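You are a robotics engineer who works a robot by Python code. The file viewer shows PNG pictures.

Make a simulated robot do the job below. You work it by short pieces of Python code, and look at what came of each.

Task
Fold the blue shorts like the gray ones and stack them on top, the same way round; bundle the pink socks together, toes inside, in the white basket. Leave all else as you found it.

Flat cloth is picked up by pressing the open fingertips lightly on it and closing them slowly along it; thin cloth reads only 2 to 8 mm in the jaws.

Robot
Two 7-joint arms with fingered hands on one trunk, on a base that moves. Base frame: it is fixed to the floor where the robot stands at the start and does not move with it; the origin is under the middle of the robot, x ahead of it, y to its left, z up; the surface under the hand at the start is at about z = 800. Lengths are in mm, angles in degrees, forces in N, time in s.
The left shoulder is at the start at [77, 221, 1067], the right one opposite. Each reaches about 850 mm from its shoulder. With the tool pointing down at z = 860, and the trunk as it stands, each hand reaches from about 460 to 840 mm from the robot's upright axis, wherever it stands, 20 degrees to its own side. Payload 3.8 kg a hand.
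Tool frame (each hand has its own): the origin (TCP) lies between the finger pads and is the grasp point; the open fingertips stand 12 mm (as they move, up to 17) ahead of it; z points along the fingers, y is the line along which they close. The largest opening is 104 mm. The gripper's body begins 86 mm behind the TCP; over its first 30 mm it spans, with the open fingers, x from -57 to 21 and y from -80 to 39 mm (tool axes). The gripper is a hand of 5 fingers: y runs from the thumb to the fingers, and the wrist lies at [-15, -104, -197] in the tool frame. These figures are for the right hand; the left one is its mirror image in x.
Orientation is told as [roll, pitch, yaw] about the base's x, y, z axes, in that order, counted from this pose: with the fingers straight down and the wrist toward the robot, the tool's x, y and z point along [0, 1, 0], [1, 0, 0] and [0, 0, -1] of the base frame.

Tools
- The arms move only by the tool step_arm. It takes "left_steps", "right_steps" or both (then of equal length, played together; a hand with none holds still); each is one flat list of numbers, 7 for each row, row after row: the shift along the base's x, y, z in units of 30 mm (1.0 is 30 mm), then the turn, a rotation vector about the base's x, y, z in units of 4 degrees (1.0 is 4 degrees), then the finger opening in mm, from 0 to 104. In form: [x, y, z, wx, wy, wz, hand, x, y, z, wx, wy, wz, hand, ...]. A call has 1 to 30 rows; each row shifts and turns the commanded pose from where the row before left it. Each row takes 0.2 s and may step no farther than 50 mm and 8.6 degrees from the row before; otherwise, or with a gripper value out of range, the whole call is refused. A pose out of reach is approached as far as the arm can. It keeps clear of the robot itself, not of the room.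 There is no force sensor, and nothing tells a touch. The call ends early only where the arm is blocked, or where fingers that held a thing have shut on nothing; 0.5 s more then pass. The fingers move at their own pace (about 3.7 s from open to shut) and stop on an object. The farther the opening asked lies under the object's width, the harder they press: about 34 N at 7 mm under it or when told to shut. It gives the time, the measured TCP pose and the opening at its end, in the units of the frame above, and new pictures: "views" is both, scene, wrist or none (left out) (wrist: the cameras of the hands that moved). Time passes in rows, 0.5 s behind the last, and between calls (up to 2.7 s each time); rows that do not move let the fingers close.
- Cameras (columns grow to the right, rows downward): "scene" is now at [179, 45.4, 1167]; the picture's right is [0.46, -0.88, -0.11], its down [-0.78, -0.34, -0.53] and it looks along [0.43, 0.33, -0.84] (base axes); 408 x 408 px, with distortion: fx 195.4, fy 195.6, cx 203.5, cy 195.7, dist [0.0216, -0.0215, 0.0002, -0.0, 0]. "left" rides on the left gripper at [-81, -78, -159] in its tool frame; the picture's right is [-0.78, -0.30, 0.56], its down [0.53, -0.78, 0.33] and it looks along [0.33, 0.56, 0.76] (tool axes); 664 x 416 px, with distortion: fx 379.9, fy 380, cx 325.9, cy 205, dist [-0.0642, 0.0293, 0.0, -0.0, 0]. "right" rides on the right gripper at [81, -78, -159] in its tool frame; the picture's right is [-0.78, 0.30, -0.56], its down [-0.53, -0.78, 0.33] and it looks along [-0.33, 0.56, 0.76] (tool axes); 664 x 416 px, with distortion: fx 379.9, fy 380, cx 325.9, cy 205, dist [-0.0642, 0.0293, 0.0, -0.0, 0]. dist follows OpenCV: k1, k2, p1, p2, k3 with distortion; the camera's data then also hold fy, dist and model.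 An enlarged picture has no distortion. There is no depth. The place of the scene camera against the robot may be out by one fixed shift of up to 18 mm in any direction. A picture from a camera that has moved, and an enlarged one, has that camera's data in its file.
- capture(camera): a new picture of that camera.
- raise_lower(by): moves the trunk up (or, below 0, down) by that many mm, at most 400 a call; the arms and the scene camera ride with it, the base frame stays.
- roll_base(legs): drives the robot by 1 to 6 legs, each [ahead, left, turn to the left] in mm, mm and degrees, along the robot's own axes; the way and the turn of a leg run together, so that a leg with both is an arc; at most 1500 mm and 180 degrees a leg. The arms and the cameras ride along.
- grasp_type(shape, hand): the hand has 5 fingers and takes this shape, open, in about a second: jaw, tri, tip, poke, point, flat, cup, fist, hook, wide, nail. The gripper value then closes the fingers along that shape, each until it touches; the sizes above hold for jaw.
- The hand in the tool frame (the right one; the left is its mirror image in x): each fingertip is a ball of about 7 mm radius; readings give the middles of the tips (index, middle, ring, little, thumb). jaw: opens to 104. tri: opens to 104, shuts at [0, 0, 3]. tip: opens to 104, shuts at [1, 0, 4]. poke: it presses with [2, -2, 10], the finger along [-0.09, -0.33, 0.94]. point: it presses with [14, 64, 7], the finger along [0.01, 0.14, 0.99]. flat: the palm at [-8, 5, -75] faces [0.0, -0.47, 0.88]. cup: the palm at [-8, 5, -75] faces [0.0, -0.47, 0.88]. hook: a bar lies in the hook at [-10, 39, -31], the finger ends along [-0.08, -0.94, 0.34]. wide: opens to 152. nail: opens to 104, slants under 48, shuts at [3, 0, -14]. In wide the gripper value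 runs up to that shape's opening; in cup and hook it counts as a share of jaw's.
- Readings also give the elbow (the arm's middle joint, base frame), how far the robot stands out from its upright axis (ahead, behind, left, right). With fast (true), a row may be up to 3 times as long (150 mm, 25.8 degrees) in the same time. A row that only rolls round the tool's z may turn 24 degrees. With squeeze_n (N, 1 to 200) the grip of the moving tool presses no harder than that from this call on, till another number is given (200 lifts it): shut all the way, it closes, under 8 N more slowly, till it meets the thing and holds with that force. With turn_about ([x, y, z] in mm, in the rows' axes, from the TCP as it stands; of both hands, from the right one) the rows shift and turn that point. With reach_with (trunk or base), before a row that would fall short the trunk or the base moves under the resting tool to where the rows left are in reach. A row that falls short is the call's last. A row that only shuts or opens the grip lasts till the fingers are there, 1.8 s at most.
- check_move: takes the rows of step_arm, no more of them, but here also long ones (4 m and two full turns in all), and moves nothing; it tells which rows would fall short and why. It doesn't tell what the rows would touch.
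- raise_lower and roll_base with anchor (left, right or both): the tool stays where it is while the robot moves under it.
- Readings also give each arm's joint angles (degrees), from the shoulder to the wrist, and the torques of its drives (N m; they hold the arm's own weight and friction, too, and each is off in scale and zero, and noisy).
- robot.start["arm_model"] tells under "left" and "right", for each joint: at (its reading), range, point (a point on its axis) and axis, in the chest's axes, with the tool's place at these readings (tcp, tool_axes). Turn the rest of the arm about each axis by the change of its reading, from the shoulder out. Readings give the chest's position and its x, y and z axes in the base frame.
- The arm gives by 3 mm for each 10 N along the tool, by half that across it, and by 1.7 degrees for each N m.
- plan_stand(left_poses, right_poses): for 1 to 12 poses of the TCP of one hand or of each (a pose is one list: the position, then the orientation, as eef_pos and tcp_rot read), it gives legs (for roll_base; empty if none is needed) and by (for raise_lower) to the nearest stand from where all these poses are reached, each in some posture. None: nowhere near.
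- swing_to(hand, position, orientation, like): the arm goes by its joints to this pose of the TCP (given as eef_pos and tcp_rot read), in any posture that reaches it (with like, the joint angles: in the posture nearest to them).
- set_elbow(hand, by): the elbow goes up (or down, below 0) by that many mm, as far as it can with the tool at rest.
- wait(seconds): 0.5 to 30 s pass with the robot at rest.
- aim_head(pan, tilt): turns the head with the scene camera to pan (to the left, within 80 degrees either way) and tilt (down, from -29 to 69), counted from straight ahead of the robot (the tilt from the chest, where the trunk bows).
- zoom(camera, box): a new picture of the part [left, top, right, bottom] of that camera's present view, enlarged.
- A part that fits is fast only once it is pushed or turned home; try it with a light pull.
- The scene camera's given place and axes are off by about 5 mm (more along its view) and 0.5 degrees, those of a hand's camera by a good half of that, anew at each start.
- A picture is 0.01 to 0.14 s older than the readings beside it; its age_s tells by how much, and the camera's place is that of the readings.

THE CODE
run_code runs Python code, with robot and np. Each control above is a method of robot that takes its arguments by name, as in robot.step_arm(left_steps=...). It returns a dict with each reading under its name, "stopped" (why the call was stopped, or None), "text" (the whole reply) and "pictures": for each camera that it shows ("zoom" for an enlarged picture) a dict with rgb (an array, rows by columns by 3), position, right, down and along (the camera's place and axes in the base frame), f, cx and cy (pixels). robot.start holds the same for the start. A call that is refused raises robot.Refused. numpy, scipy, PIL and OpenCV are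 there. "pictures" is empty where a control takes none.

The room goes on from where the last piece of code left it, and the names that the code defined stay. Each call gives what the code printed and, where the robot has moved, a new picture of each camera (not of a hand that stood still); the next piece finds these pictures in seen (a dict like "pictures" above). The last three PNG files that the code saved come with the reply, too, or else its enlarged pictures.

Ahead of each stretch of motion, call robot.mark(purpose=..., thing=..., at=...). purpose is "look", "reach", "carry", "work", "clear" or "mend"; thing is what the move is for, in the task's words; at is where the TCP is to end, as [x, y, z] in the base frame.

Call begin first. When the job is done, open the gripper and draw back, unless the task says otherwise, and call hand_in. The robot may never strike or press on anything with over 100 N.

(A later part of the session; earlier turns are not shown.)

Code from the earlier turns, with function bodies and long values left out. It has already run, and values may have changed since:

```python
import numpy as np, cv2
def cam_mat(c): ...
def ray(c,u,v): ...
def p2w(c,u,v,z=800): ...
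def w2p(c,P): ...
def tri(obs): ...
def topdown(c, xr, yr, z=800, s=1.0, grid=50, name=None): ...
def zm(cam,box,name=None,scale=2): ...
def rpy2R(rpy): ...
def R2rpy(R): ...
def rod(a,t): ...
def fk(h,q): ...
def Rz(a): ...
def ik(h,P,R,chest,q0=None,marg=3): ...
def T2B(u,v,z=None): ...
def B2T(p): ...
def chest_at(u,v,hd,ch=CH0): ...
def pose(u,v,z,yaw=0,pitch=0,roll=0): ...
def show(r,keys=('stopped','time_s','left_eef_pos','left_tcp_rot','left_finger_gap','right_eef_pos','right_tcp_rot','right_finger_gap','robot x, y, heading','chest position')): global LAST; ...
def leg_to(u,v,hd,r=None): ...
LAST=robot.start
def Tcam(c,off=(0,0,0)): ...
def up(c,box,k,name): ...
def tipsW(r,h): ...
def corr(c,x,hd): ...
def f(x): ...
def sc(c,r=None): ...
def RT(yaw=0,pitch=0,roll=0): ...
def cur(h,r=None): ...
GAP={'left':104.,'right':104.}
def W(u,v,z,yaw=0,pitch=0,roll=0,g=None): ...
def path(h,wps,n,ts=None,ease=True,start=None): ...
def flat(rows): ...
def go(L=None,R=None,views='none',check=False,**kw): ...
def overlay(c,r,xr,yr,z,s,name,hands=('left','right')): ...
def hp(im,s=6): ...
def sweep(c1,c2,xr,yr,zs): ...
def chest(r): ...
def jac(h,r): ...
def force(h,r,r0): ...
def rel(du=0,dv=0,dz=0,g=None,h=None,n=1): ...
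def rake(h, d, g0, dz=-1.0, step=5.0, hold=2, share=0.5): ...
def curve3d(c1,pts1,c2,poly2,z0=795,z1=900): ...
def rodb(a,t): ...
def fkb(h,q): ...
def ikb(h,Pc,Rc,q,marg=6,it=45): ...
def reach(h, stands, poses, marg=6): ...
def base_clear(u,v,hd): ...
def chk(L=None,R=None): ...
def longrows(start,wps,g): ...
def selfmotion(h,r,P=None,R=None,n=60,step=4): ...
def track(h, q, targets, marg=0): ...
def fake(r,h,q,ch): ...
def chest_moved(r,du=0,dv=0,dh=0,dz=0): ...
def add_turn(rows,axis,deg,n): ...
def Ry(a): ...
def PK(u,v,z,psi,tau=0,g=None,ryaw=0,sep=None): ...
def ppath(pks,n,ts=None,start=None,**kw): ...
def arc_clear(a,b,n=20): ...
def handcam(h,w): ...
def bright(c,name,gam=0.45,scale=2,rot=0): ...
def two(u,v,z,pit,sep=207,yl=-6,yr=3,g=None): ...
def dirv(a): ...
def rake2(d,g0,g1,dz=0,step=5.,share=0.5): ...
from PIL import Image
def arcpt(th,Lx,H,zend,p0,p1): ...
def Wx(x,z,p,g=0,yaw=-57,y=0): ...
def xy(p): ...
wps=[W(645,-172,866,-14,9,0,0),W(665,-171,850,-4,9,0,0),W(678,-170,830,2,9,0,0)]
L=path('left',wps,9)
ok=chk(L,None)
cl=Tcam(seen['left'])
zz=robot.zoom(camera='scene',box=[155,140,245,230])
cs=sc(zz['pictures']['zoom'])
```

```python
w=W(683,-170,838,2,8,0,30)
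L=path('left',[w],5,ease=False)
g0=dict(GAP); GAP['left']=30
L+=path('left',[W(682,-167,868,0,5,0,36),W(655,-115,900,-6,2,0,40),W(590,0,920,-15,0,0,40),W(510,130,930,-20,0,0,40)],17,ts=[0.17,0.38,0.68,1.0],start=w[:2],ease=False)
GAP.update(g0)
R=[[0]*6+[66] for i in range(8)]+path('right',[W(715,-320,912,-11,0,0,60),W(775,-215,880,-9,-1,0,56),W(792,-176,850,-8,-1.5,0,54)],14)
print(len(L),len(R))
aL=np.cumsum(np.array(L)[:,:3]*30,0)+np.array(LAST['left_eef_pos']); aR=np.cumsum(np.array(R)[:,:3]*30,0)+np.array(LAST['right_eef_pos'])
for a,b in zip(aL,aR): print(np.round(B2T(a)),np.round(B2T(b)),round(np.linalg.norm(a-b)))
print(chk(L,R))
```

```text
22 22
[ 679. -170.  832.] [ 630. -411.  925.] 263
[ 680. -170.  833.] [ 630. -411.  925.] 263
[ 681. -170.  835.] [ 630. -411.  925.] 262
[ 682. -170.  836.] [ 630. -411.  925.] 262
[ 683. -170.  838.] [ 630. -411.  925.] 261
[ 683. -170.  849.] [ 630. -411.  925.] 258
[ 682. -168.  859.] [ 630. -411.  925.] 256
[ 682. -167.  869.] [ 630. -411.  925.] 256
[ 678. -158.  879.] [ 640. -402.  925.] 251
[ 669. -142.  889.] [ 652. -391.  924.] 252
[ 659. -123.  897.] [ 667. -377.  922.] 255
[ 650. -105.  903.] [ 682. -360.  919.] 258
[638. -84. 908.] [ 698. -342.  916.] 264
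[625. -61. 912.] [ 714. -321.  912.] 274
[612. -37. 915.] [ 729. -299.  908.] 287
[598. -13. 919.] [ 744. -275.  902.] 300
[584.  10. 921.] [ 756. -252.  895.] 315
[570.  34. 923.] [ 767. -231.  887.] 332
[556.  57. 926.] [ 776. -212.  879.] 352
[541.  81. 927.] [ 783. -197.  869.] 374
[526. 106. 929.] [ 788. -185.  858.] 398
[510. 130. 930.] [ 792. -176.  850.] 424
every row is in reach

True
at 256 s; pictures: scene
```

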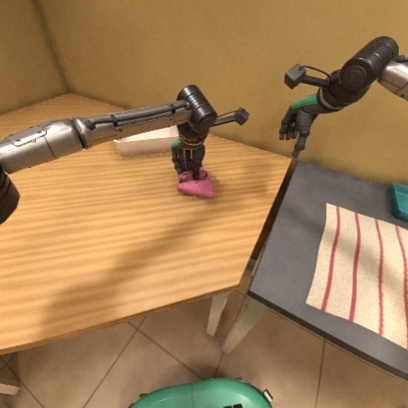

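```python
robot.mark(purpose='reach',thing='cuffs of the pink socks',at=list(T2B(793,-173,811)))
r=go(L,R,views='wrist')
Image.fromarray(r['pictures']['right']['rgb']).resize((1328,832),Image.LANCZOS).save('r.png')
zm('scene',[160,135,240,215],'z.png',2)
```

```text
stopped : None
time_s : 260.9
left_eef_pos : [420.4, 315.0, 930.1]
left_tcp_rot : [0.1, -0.3, 2.6]
left_finger_gap : 39.5
right_eef_pos : [798.5, 141.0, 849.6]
right_tcp_rot : [-0.3, -1.8, 14.8]
right_finger_gap : 53.5
robot x, y, heading : [56.1, -14.8, 14.8]
chest position : [93.5, -2.3, 1077.3]
left T: [508.9 130.1 930.1] q [111.7, 85.5, -85.2, 140.3, 74.2, -70.7, 45.9] elbow [ 242.  455. 1078.]
right T: [ 791.7 -175.3  849.6] q [97.1, 8.6, -80.9, 47.2, 53.6, -62.0, 44.4] elbow [ 382. -315. 1040.]
robot T [ 46.2 -35.1] -7.7
at 261 s; pictures: scene, right, left, r.png, z.png
```

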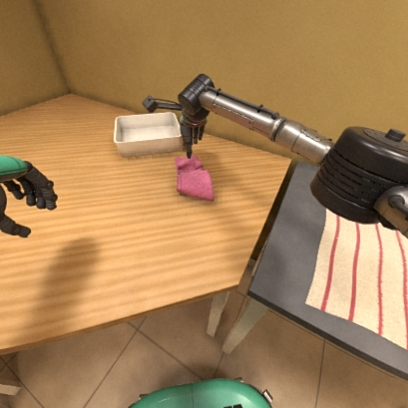

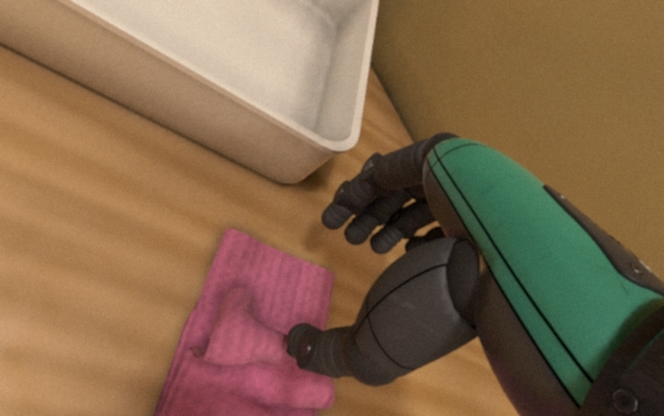

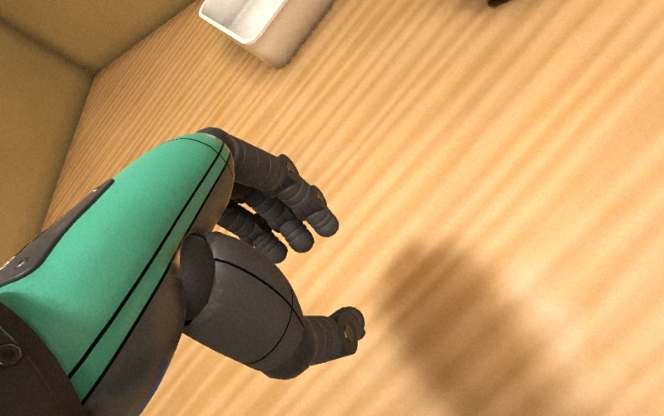

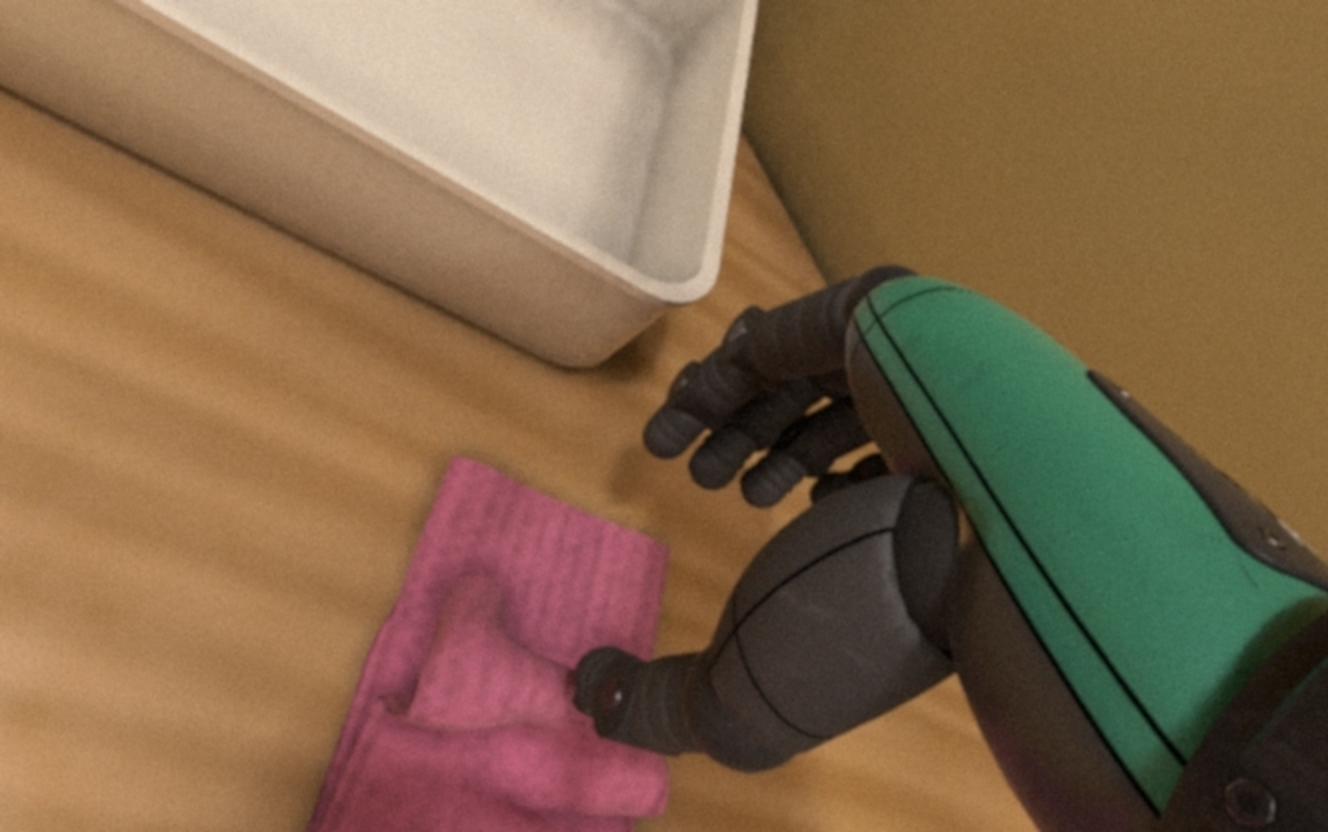

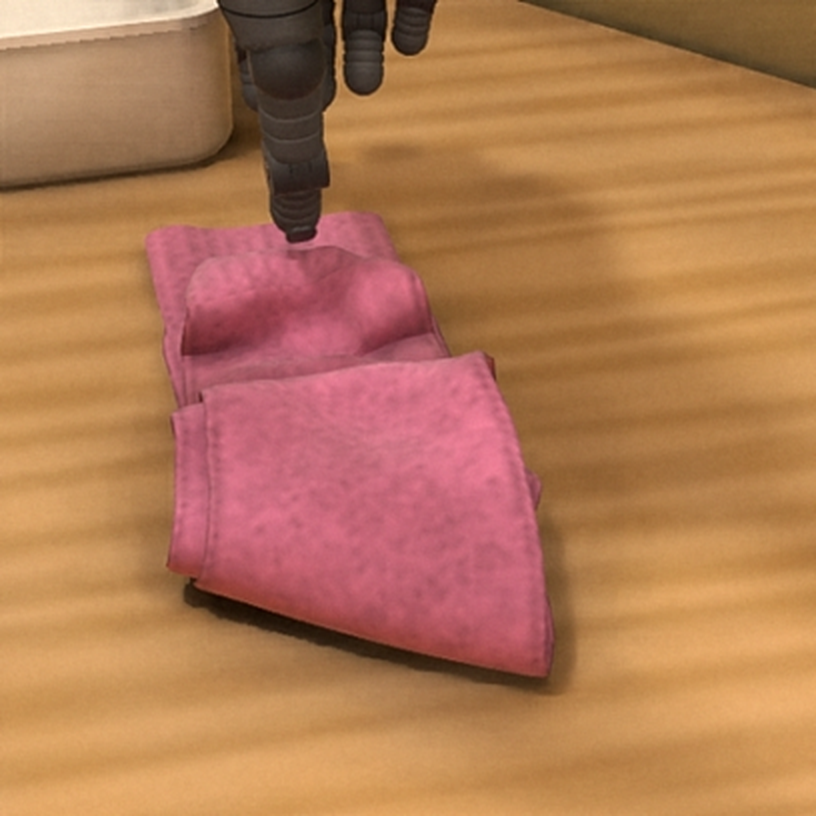

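```python
cr=Tcam(seen['right'])
zz=robot.zoom(camera='scene',box=[160,135,240,215]); cs=sc(zz['pictures']['zoom'])
for nm,(a,b) in {'cuffA left':((456,458),(149,231)),'cuffA right':((668,548),(380,213)),'hump right':((665,795),(415,275)),'hump left base':((385,708),(183,353))}.items():
    t=tri([(cr,a[0]/2,a[1]/2),(cs,b[0]/2,b[1]/2)])
    print(nm,np.round(t[0],1),np.round(t[1],1))
for nm,b,z in (('front left',(172,412),825),('front right',(488,353),825),('front mid',(330,372),825),('rear left',(168,568),817),('rear right',(550,676),809)):
    p=p2w(cs,b[0]/2,b[1]/2,z); print(nm,np.round(p,1))
for nm,b,z in (('cuffA left',(456,458),802),('cuffA right',(668,548),802),('basket base',(570,367),801),('basket base2',(200,185),801),('rim corner',(690,303),855),('rim',(400,135),855)):
    p=p2w(cr,b[0]/2,b[1]/2,z); print(nm,np.round(p,1))
im=topdown(cr,(700,900),(-250,-70),803,4,20,'td2.png')
im=topdown(cs,(580,860),(-250,-70),815,3,20,'td.png')
print([np.round(B2T(p),1) for p in tipsW(r,'right')])
```

```text
cuffA left [ 815.1 -134.1  805.7] [0.3 0.3]
cuffA right [ 818.6 -214.   800. ] [1.2 1.2]
hump right [ 739.8 -205.7  830.9] [1.6 1.6]
hump left base [ 744.7 -135.1  809. ] [2.1 2.1]
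front left [ 697.3 -122.9  825. ]
front right [ 703.8 -217.6  825. ]
front mid [ 705.2 -170.3  825. ]
rear left [ 643.  -112.2  817. ]
rear right [ 589.1 -202.5  809. ]
cuffA left [ 816.9 -135.4  802. ]
cuffA right [ 818.2 -214.1  802. ]
basket base [ 866.3 -162.6  801. ]
basket base2 [861.7 -40.3 801. ]
rim corner [ 869.5 -173.   855. ]
rim [866.4 -80.7 855. ]
[array([ 826.1, -174.1,  846.7]), array([ 824.1, -191. ,  846.6]), array([ 822.8, -206.7,  850.4]), array([ 822.1, -221.6,  863.5]), array([ 756.8, -169.9,  845.3])]
at 261 s; pictures: td2.png, td.png
```

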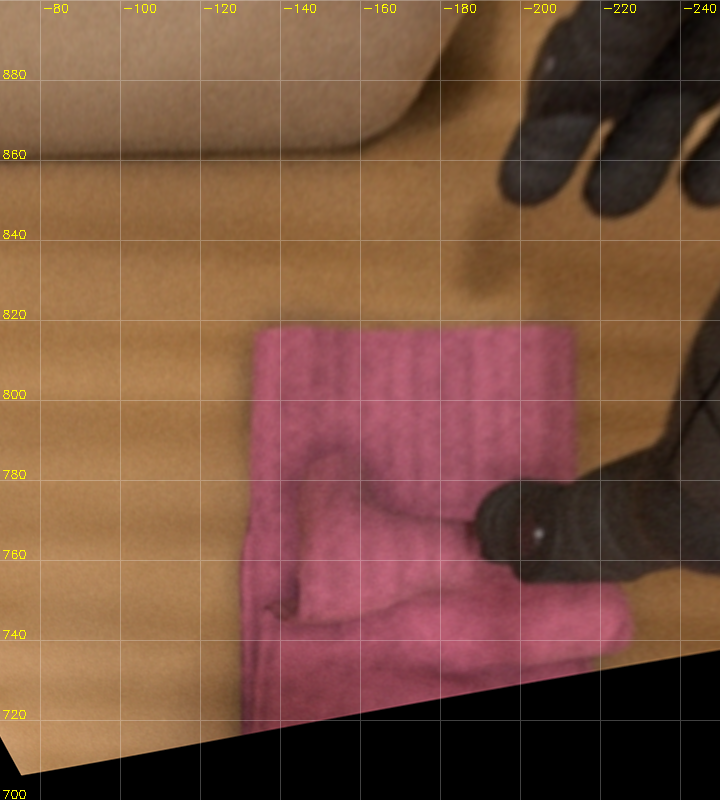

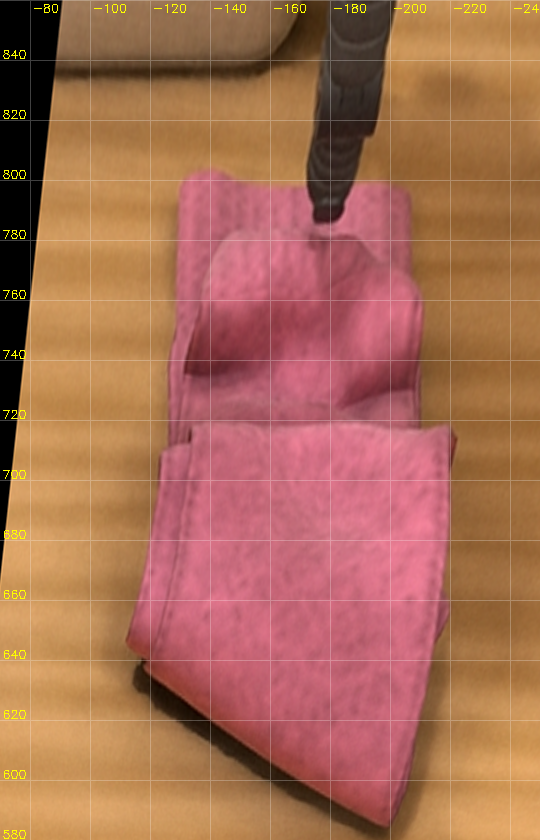

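```python
R=path('right',[W(789,-171,832,-5,0,0,54),W(792,-169,818,-3,1,0,54),W(793,-169,806.5,-3,1,0,54)],8,ts=[0.36,0.66,1.0],ease=False)
print(np.round(R,2))
ok=chk(None,R)
if ok:
    r0=LAST
    r=go(None,R,views='wrist')
    print(r['right_fingertips'], r['right_joint torques'], r0['right_joint torques'])
    print([np.round(B2T(p),1) for p in tipsW(r,'right')])
    Image.fromarray(r['pictures']['right']['rgb']).resize((1328,832),Image.LANCZOS).save('r.png')
    zm('scene',[160,135,240,215],'z.png',2)
```

```text
[[-7.0e-02  3.0e-02 -2.1e-01 -2.0e-02  1.6e-01  2.3e-01  5.4e+01]
 [-4.0e-02  4.0e-02 -2.0e-01 -2.0e-02  1.6e-01  2.3e-01  5.4e+01]
 [-2.0e-02  3.0e-02 -2.0e-01 -2.0e-02  1.5e-01  2.3e-01  5.4e+01]
 [ 2.0e-02  5.0e-02 -2.0e-01 -3.0e-02  1.0e-01  2.1e-01  5.4e+01]
 [ 4.0e-02  4.0e-02 -1.9e-01 -3.0e-02  1.0e-01  2.1e-01  5.4e+01]
 [ 2.0e-02  1.0e-02 -1.6e-01 -1.0e-02  3.0e-02  6.0e-02  5.4e+01]
 [ 1.0e-02  1.0e-02 -1.4e-01  0.0e+00  0.0e+00  0.0e+00  5.4e+01]
 [ 1.0e-02  0.0e+00 -1.2e-01  0.0e+00  0.0e+00  0.0e+00  5.4e+01]]
every row is in reach

stopped : None
time_s : 263.0
left_eef_pos : [419.6, 314.7, 930.0]
left_tcp_rot : [0.1, -0.2, 2.6]
left_finger_gap : 39.5
right_eef_pos : [796.5, 147.2, 813.8]
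right_tcp_rot : [0.2, 1.3, 19.3]
right_finger_gap : 53.9
robot x, y, heading : [56.1, -14.8, 14.8]
chest position : [92.4, -2.7, 1077.5]
left T: [508.1 130.2 930. ] q [111.6, 85.3, -85.3, 140.2, 74.2, -70.8, 46.0] elbow [ 243.  456. 1078.]
right T: [ 792.2 -168.8  813.8] q [94.2, 4.3, -78.9, 37.8, 57.2, -58.0, 34.2] elbow [ 384. -293. 1026.]
robot T [ 46.2 -35.1] -7.7
[[5.8, 33.8, 3.9], [-11.2, 34.1, 4.1], [-26.9, 35.1, 0.4], [-41.9, 36.8, -12.5], [-0.1, -35.6, 2.9]] [13.46, 0.39, 3.02, -0.55, -0.08, -0.1, 0.03] [19.86, -0.22, 7.1, 0.63, -0.43, 0.49, 0.13]
[array([ 826.2, -164.9,  809.2]), array([ 825.5, -181.9,  808.9]), array([ 825.7, -197.6,  812.5]), array([ 826.9, -212.8,  825.3]), array([ 756.6, -166.9,  811.7])]
at 263 s; pictures: scene, right, r.png, z.png
```

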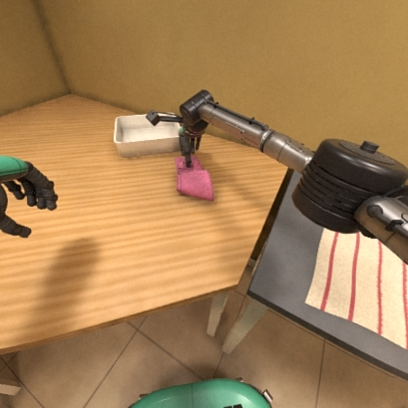

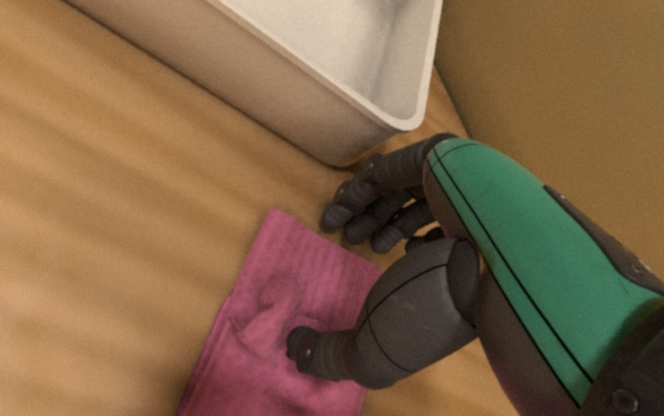

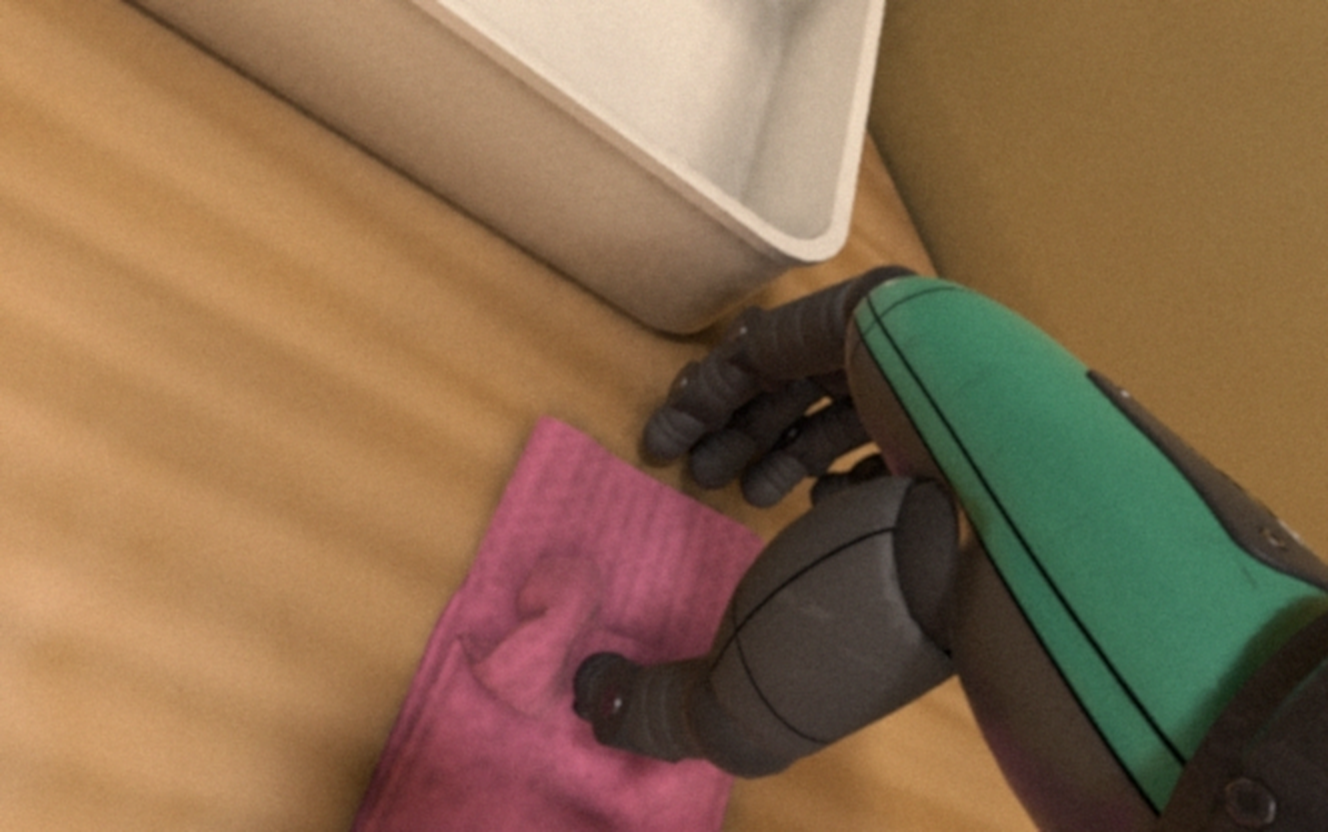

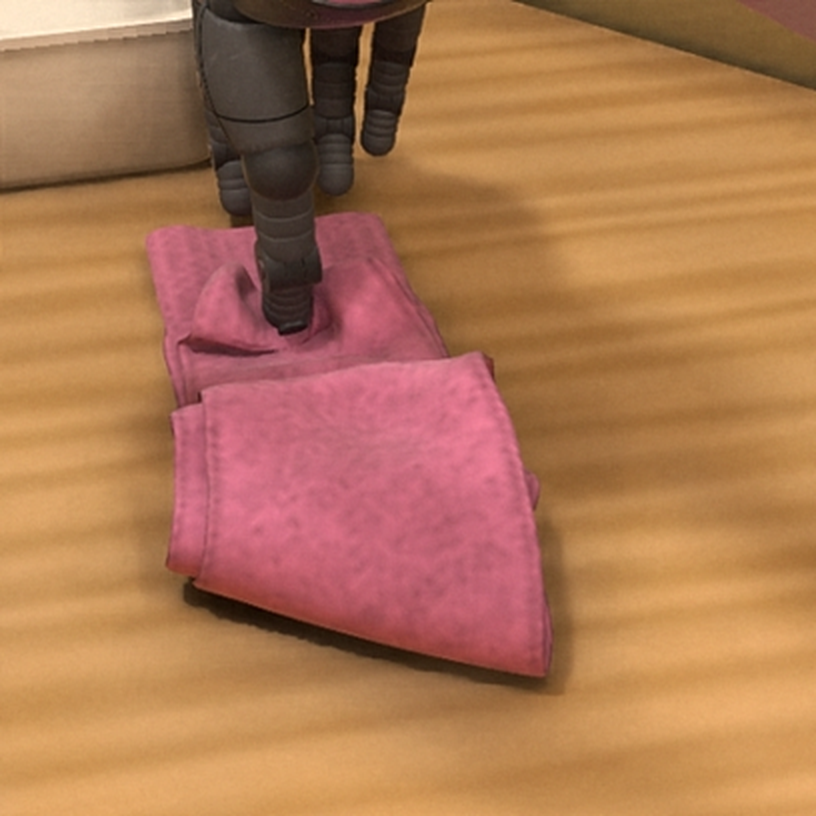

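```python
ya=np.radians(19.3); f=np.array([np.cos(ya),np.sin(ya)]); ax=np.array([-f[1],f[0]])
rows=[]
def rw(s,dz,dp,g): return [f[0]*s/30,f[1]*s/30,dz/30,ax[0]*dp/4,ax[1]*dp/4,0,g]
rows+=[rw(0,-0.2,1.5,54),rw(0,0,1.2,50)]
for g in (45,40,35,30,25,20,15,10,4):
    rows.append(rw(-1.8,0.05,0.35,g))
rows+=[rw(-1.0,0,0,0),rw(-0.5,0,0,0),rw(-0.3,0,0,0)]
r=go(None,rows,views='wrist')
print(r['right_fingertips'], r['right_joint torques'])
print([np.round(B2T(p),1) for p in tipsW(r,'right')])
Image.fromarray(r['pictures']['right']['rgb']).resize((1328,832),Image.LANCZOS).save('r.png')
zm('scene',[160,135,240,215],'z.png',2)
```

```text
stopped : None
time_s : 267.1
left_eef_pos : [421.0, 315.2, 930.1]
left_tcp_rot : [0.1, -0.2, 2.7]
left_finger_gap : 39.5
right_eef_pos : [781.0, 141.9, 811.5]
right_tcp_rot : [-0.2, 6.5, 19.3]
right_finger_gap : 0.0
robot x, y, heading : [56.2, -14.8, 14.8]
chest position : [93.4, -2.4, 1077.6]
left T: [509.6 130.1 930.1] q [111.6, 85.3, -85.3, 140.1, 74.2, -70.8, 45.9] elbow [ 243.  456. 1078.]
right T: [ 775.9 -167.8  811.5] q [94.5, 3.6, -77.5, 37.1, 59.5, -63.3, 31.8] elbow [ 384. -290. 1028.]
robot T [ 46.3 -35.2] -7.7
[[7.4, 6.5, 4.2], [-12.0, 5.7, 4.6], [-27.0, 0.4, 0.4], [-42.9, 2.2, -11.6], [-0.9, 17.6, -5.1]] [14.53, -0.66, 3.73, 0.47, 0.38, -0.59, 0.04]
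[array([ 782.2, -160.7,  806.6]), array([ 780.3, -180.1,  806.3]), array([ 774.7, -194.8,  811.2]), array([ 777. , -210.8,  822.9]), array([ 793.8, -169.7,  814.6])]
at 268 s; pictures: scene, right, r.png, z.png
```

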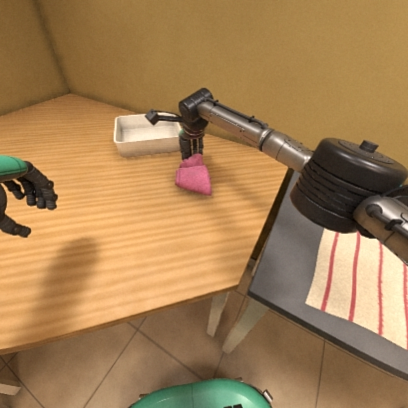

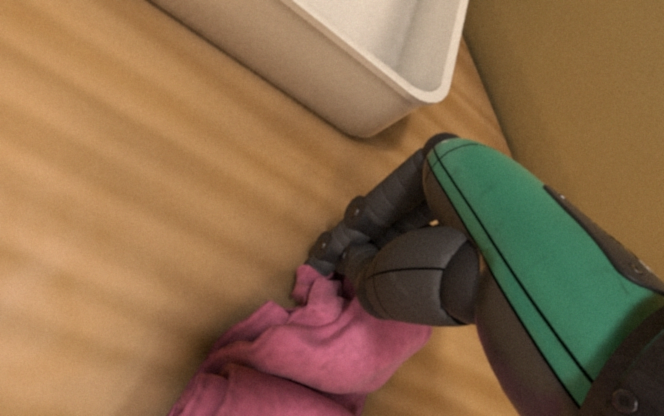

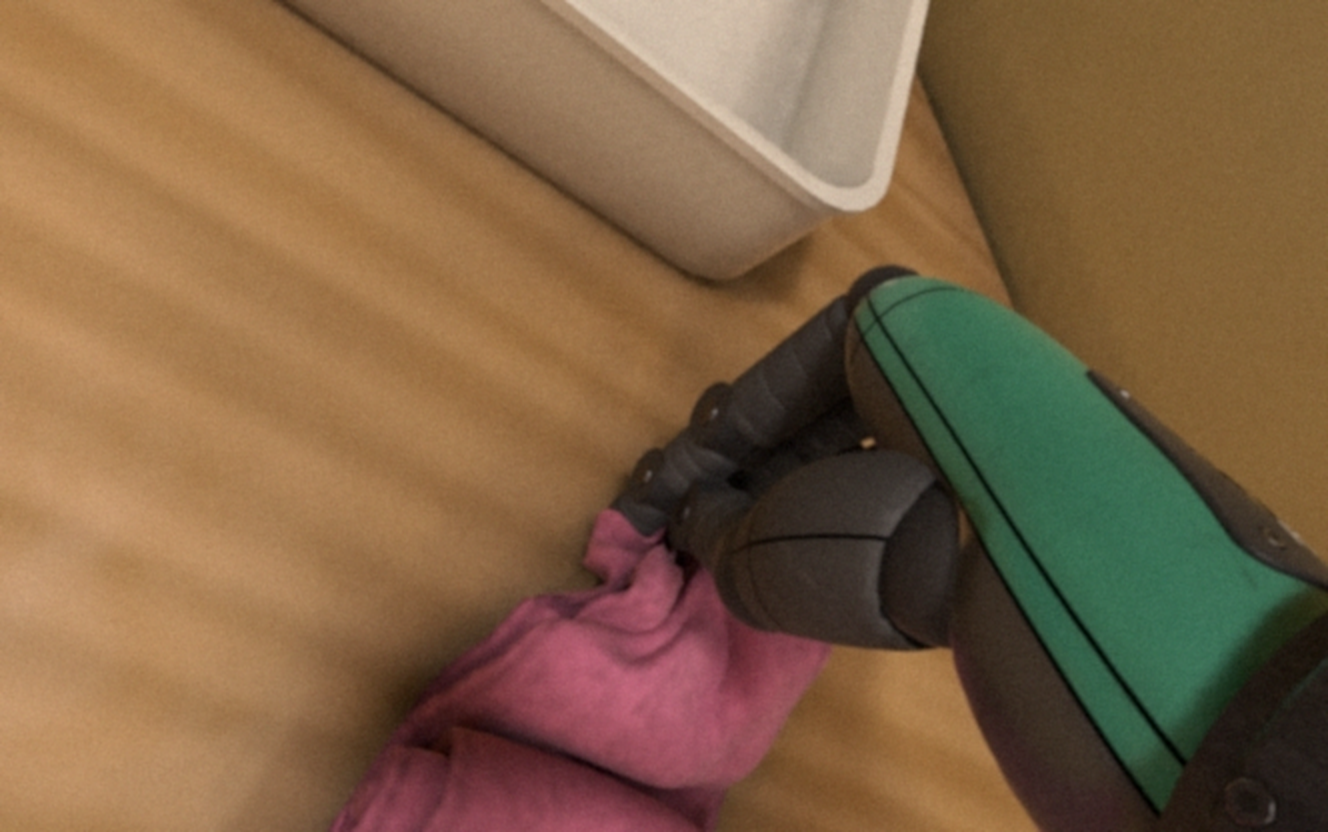

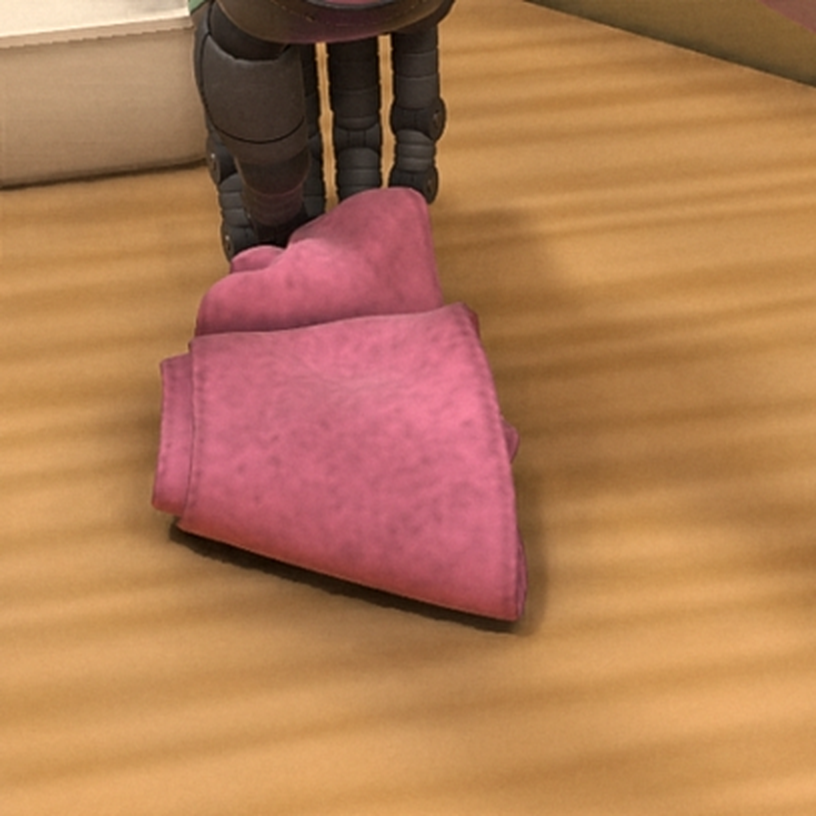

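```python
zm('right',[230,200,450,400],'zr.png',2)
zm('scene',[172,142,212,182],'z.png',2)
```

```text
at 271 s; pictures: zr.png, z.png
```

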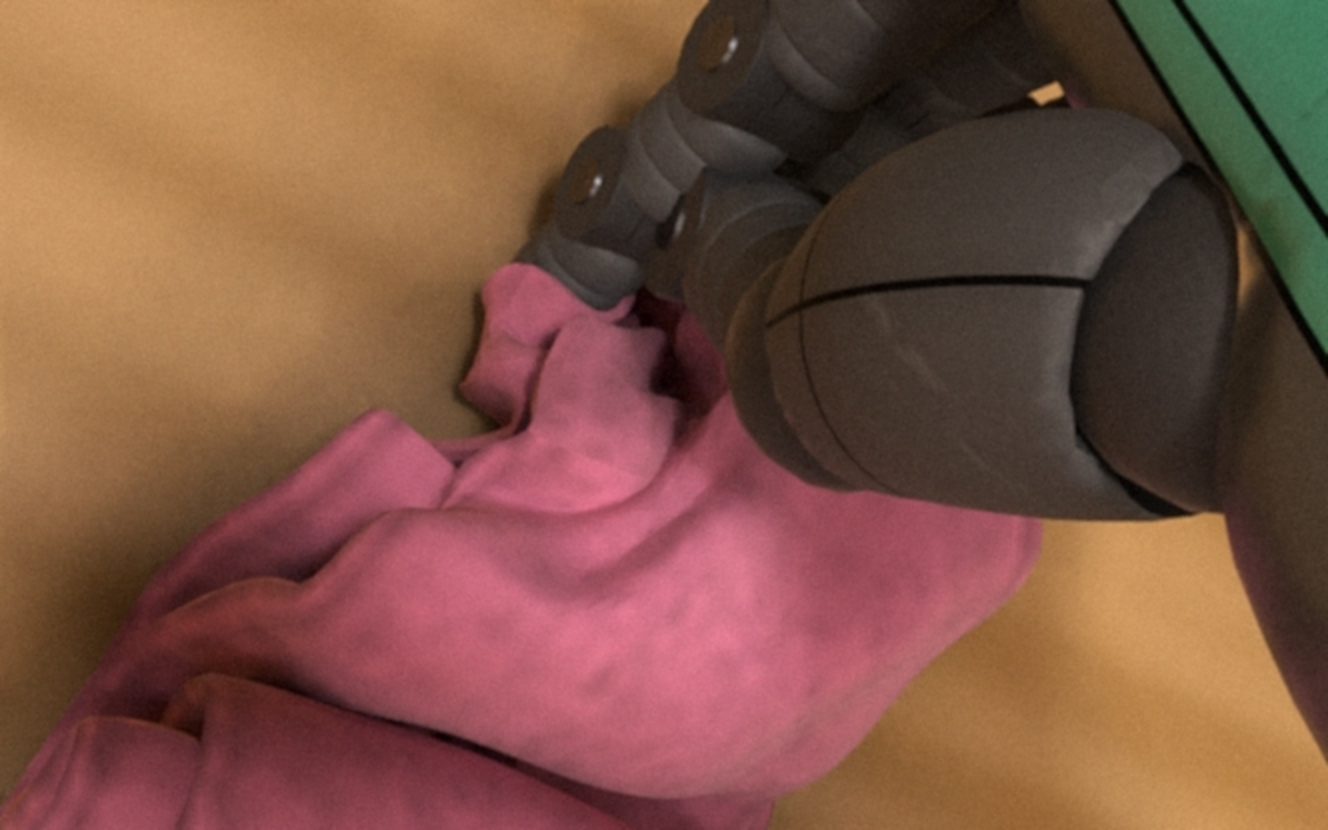

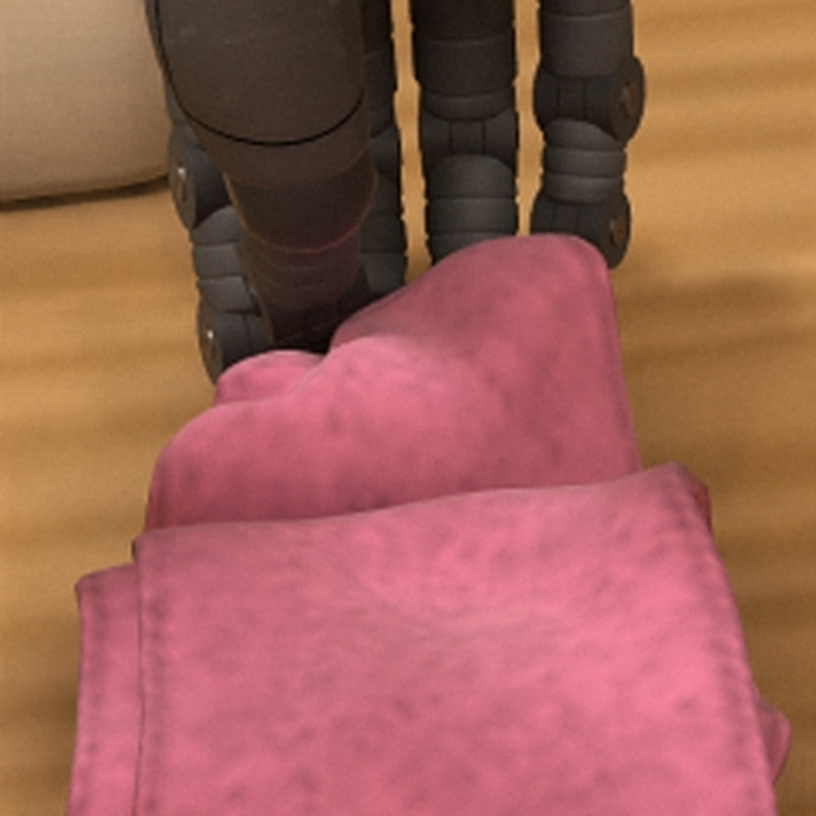

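```python
robot.mark(purpose='work',thing='cuffs of the pink socks (wrap over the roll)',at=list(T2B(665,-168,845)))
R=path('right',[W(773,-168,835,-3,2,0,0),W(760,-168,855,-3,-5,0,0)],7)
ok=chk(None,R)
if ok:
    r=go(None,R,views='wrist')
    print(r['right_fingertips'], r['right_joint torques'])
    zm('right',[200,170,480,416],'zr.png',2)
    zm('scene',[160,135,240,215],'z.png',2)
```

```text
every row is in reach

stopped : stopped in row 2 (right hand): the held thing left the tool; the commanded pose is now the measured one
time_s : 272.0
left_eef_pos : [421.5, 315.4, 929.8]
left_tcp_rot : [0.1, -0.1, 2.7]
left_finger_gap : 39.5
right_eef_pos : [779.7, 141.3, 815.5]
right_tcp_rot : [0.2, 5.7, 19.4]
right_finger_gap : 0.0
robot x, y, heading : [56.1, -14.8, 14.8]
chest position : [94.2, -2.3, 1077.1]
left T: [510.1 130.1 929.8] q [111.7, 85.3, -85.2, 140.1, 74.3, -70.8, 45.9] elbow [ 243.  456. 1078.]
right T: [ 774.4 -167.8  815.5] q [95.4, 6.0, -80.4, 41.2, 61.2, -62.8, 34.4] elbow [ 384. -302. 1031.]
robot T [ 46.2 -35.1] -7.7
[[5.5, -1.5, 2.3], [-11.2, 2.0, 2.7], [-26.7, -0.2, -0.4], [-42.2, 0.8, -11.9], [-0.8, 18.0, -7.8]] [19.65, 0.36, 6.1, 0.78, -0.34, 0.32, 0.2]
at 273 s; pictures: scene, right, zr.png, z.png
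```

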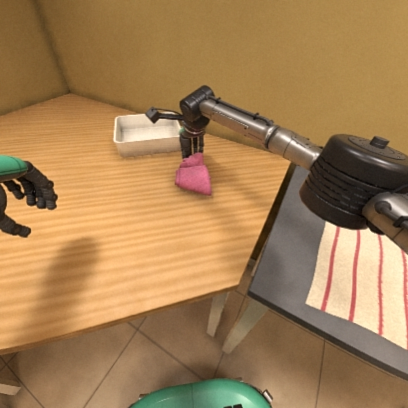

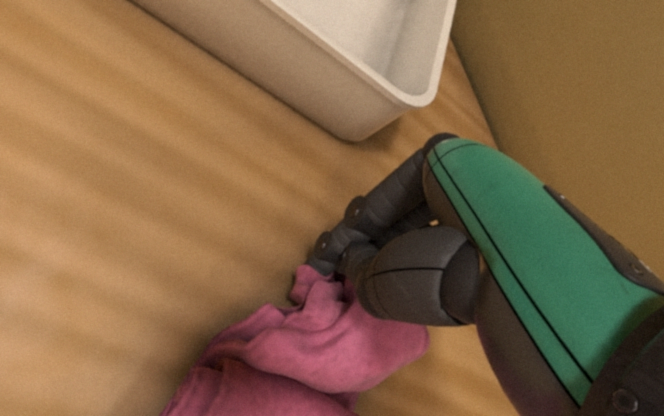

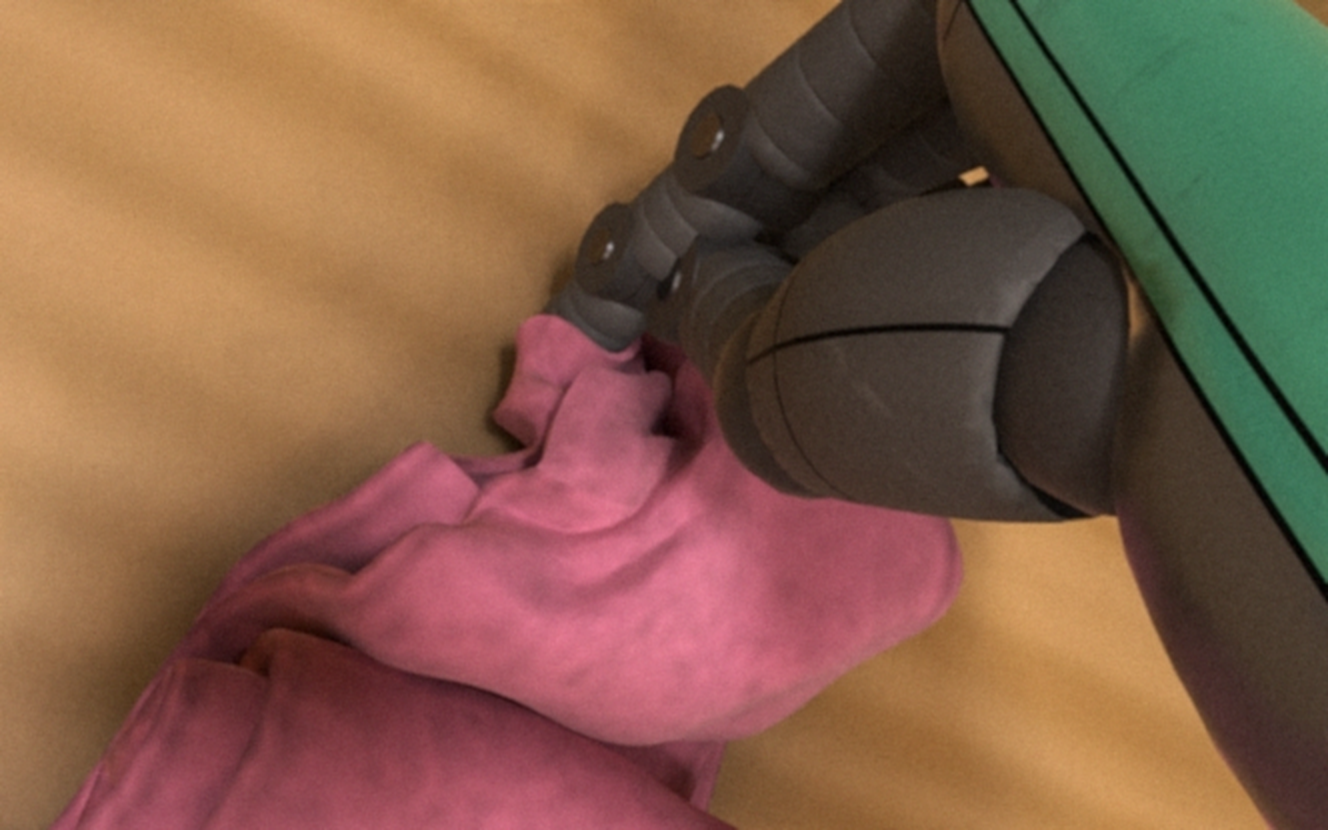

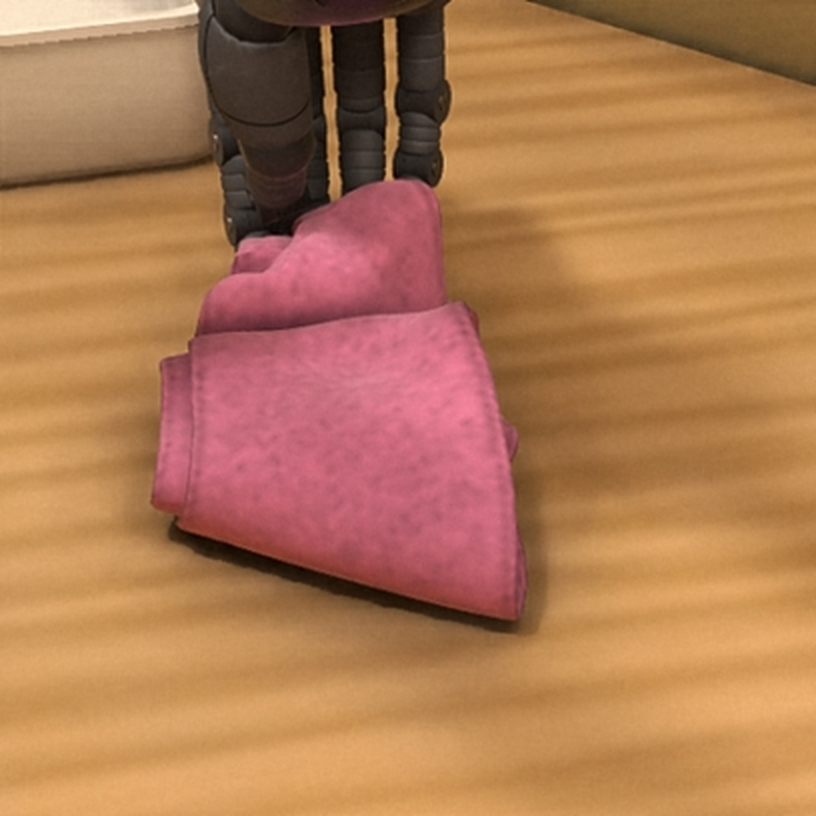

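```python
R=path('right',[W(772,-168,834,-3,1,0,0),W(762,-168,852,-3,-4,0,0)],6)
r=go(None,R,views='wrist')
print(r['right_fingertips'], r['right_joint torques'])
zm('right',[200,170,480,416],'zr.png',2)
zm('scene',[160,135,240,215],'z.png',2)
```

```text
stopped : None
time_s : 276.9
left_eef_pos : [421.5, 315.4, 929.7]
left_tcp_rot : [0.1, -0.1, 2.7]
left_finger_gap : 39.5
right_eef_pos : [768.4, 136.2, 852.0]
right_tcp_rot : [-0.2, -4.0, 19.4]
right_finger_gap : 0.0
robot x, y, heading : [56.1, -14.8, 14.8]
chest position : [94.2, -2.4, 1077.1]
left T: [510.1 130.1 929.7] q [111.7, 85.3, -85.2, 140.1, 74.3, -70.8, 45.9] elbow [ 243.  456. 1078.]
right T: [ 762.  -168.2  852. ] q [96.1, 17.7, -82.0, 65.0, 51.3, -62.8, 48.9] elbow [ 370. -360. 1034.]
robot T [ 46.2 -35.1] -7.7
[[5.5, -1.5, 2.3], [-11.2, 2.0, 2.7], [-26.7, -0.2, -0.4], [-42.2, 0.8, -11.9], [-0.8, 18.0, -7.8]] [19.46, -0.48, 8.46, 0.11, -0.35, 0.33, 0.02]
at 278 s; pictures: scene, right, zr.png, z.png
```

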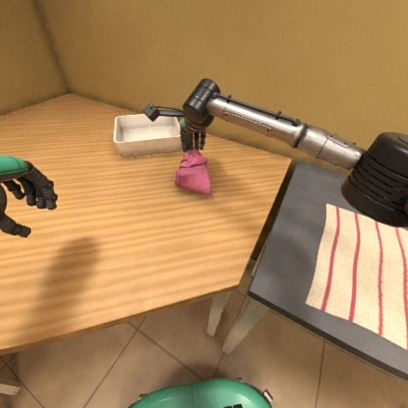

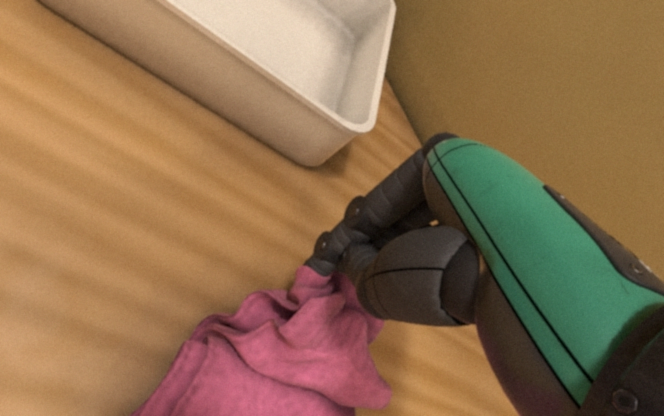

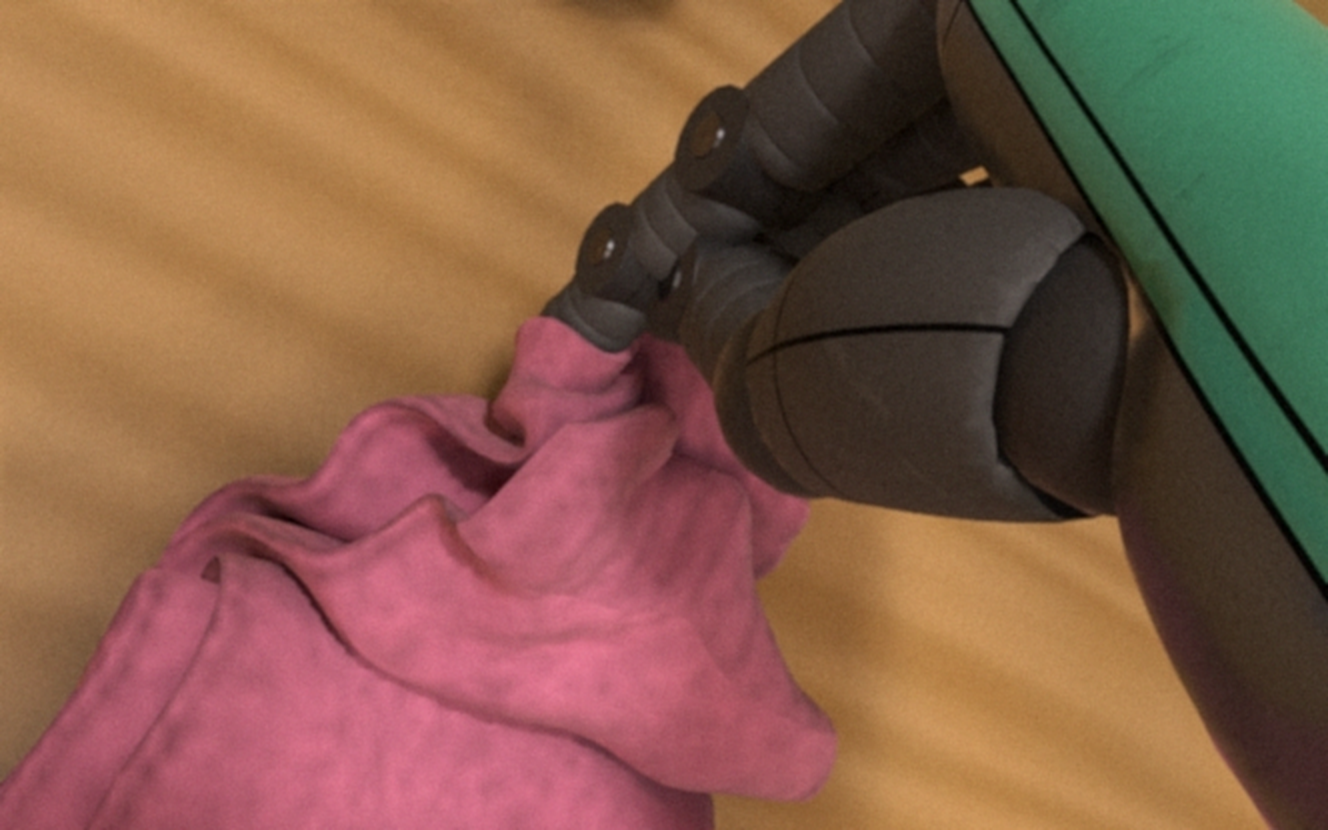

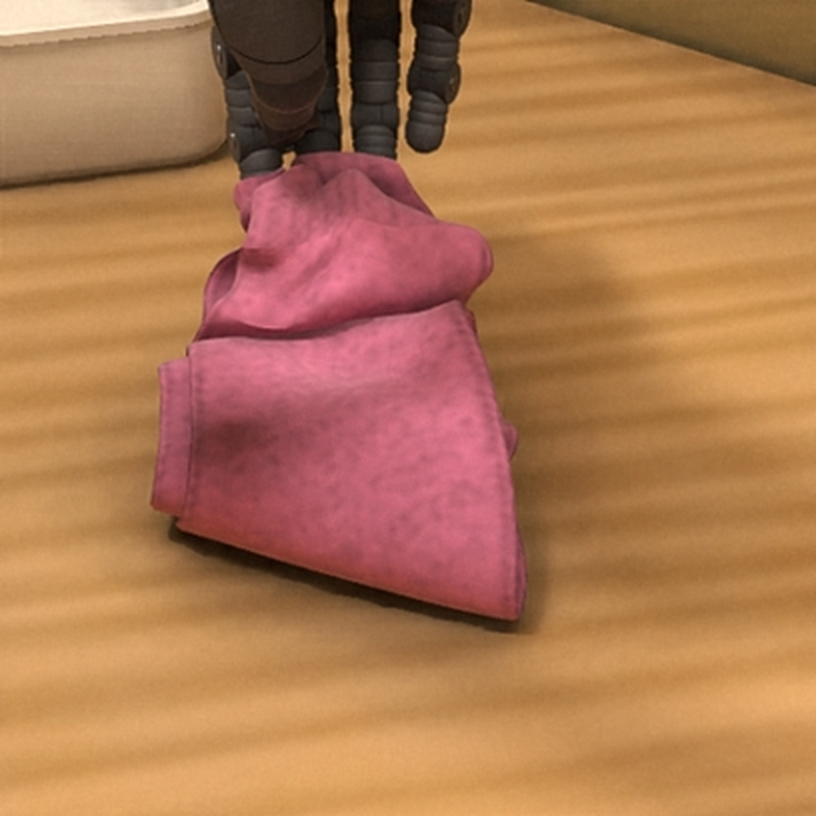

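```python
R=path('right',[W(748,-167,872,-3,-8,0,0),W(722,-165,884,-3,-12,0,0),W(692,-163,876,-3,-16,0,0),W(672,-161,862,-3,-18,0,0)],11)
print(np.round(R,2))
ok=chk(None,R)
if ok:
    r=go(None,R,views='wrist')
    print(r['right_fingertips'], r['right_joint torques'])
    zm('right',[170,150,490,416],'zr.png',2)
    zm('scene',[155,135,235,215],'z.png',2)
```

```text
[[-0.09 -0.03  0.2   0.09 -0.23  0.01  0.  ]
 [-0.14 -0.05  0.24  0.13 -0.31  0.01  0.  ]
 [-0.21 -0.07  0.23  0.16 -0.38  0.01  0.  ]
 [-0.3  -0.1   0.22  0.13 -0.38  0.    0.  ]
 [-0.38 -0.12  0.17  0.14 -0.41  0.    0.  ]
 [-0.39 -0.13 -0.    0.14 -0.4   0.    0.  ]
 [-0.39 -0.13 -0.11  0.13 -0.37  0.    0.  ]
 [-0.34 -0.11 -0.14  0.12 -0.34 -0.    0.  ]
 [-0.27 -0.09 -0.16  0.07 -0.19  0.    0.  ]
 [-0.21 -0.06 -0.17  0.06 -0.16 -0.    0.  ]
 [-0.15 -0.04 -0.14  0.04 -0.12  0.    0.  ]]
every row is in reach

stopped : None
time_s : 282.9
left_eef_pos : [421.4, 315.1, 930.0]
left_tcp_rot : [0.1, -0.1, 2.6]
left_finger_gap : 39.5
right_eef_pos : [682.6, 108.1, 862.7]
right_tcp_rot : [0.3, -17.9, 19.6]
right_finger_gap : 0.0
robot x, y, heading : [56.1, -14.8, 14.8]
chest position : [94.4, -2.3, 1076.5]
left T: [509.9 129.9 930. ] q [111.9, 85.3, -85.1, 140.2, 74.5, -70.9, 45.9] elbow [ 243.  456. 1077.]
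right T: [ 672.  -161.3  862.7] q [93.4, 35.7, -86.2, 104.2, 29.5, -68.4, 74.3] elbow [ 325. -441. 1024.]
robot T [ 46.2 -35.1] -7.7
[[5.5, -1.5, 2.3], [-11.2, 2.0, 2.7], [-26.7, -0.2, -0.4], [-42.2, 0.8, -11.9], [-0.8, 18.0, -7.8]] [15.12, -0.16, 9.86, -0.04, -0.77, 0.2, 0.04]
at 284 s; pictures: scene, right, zr.png, z.png
```

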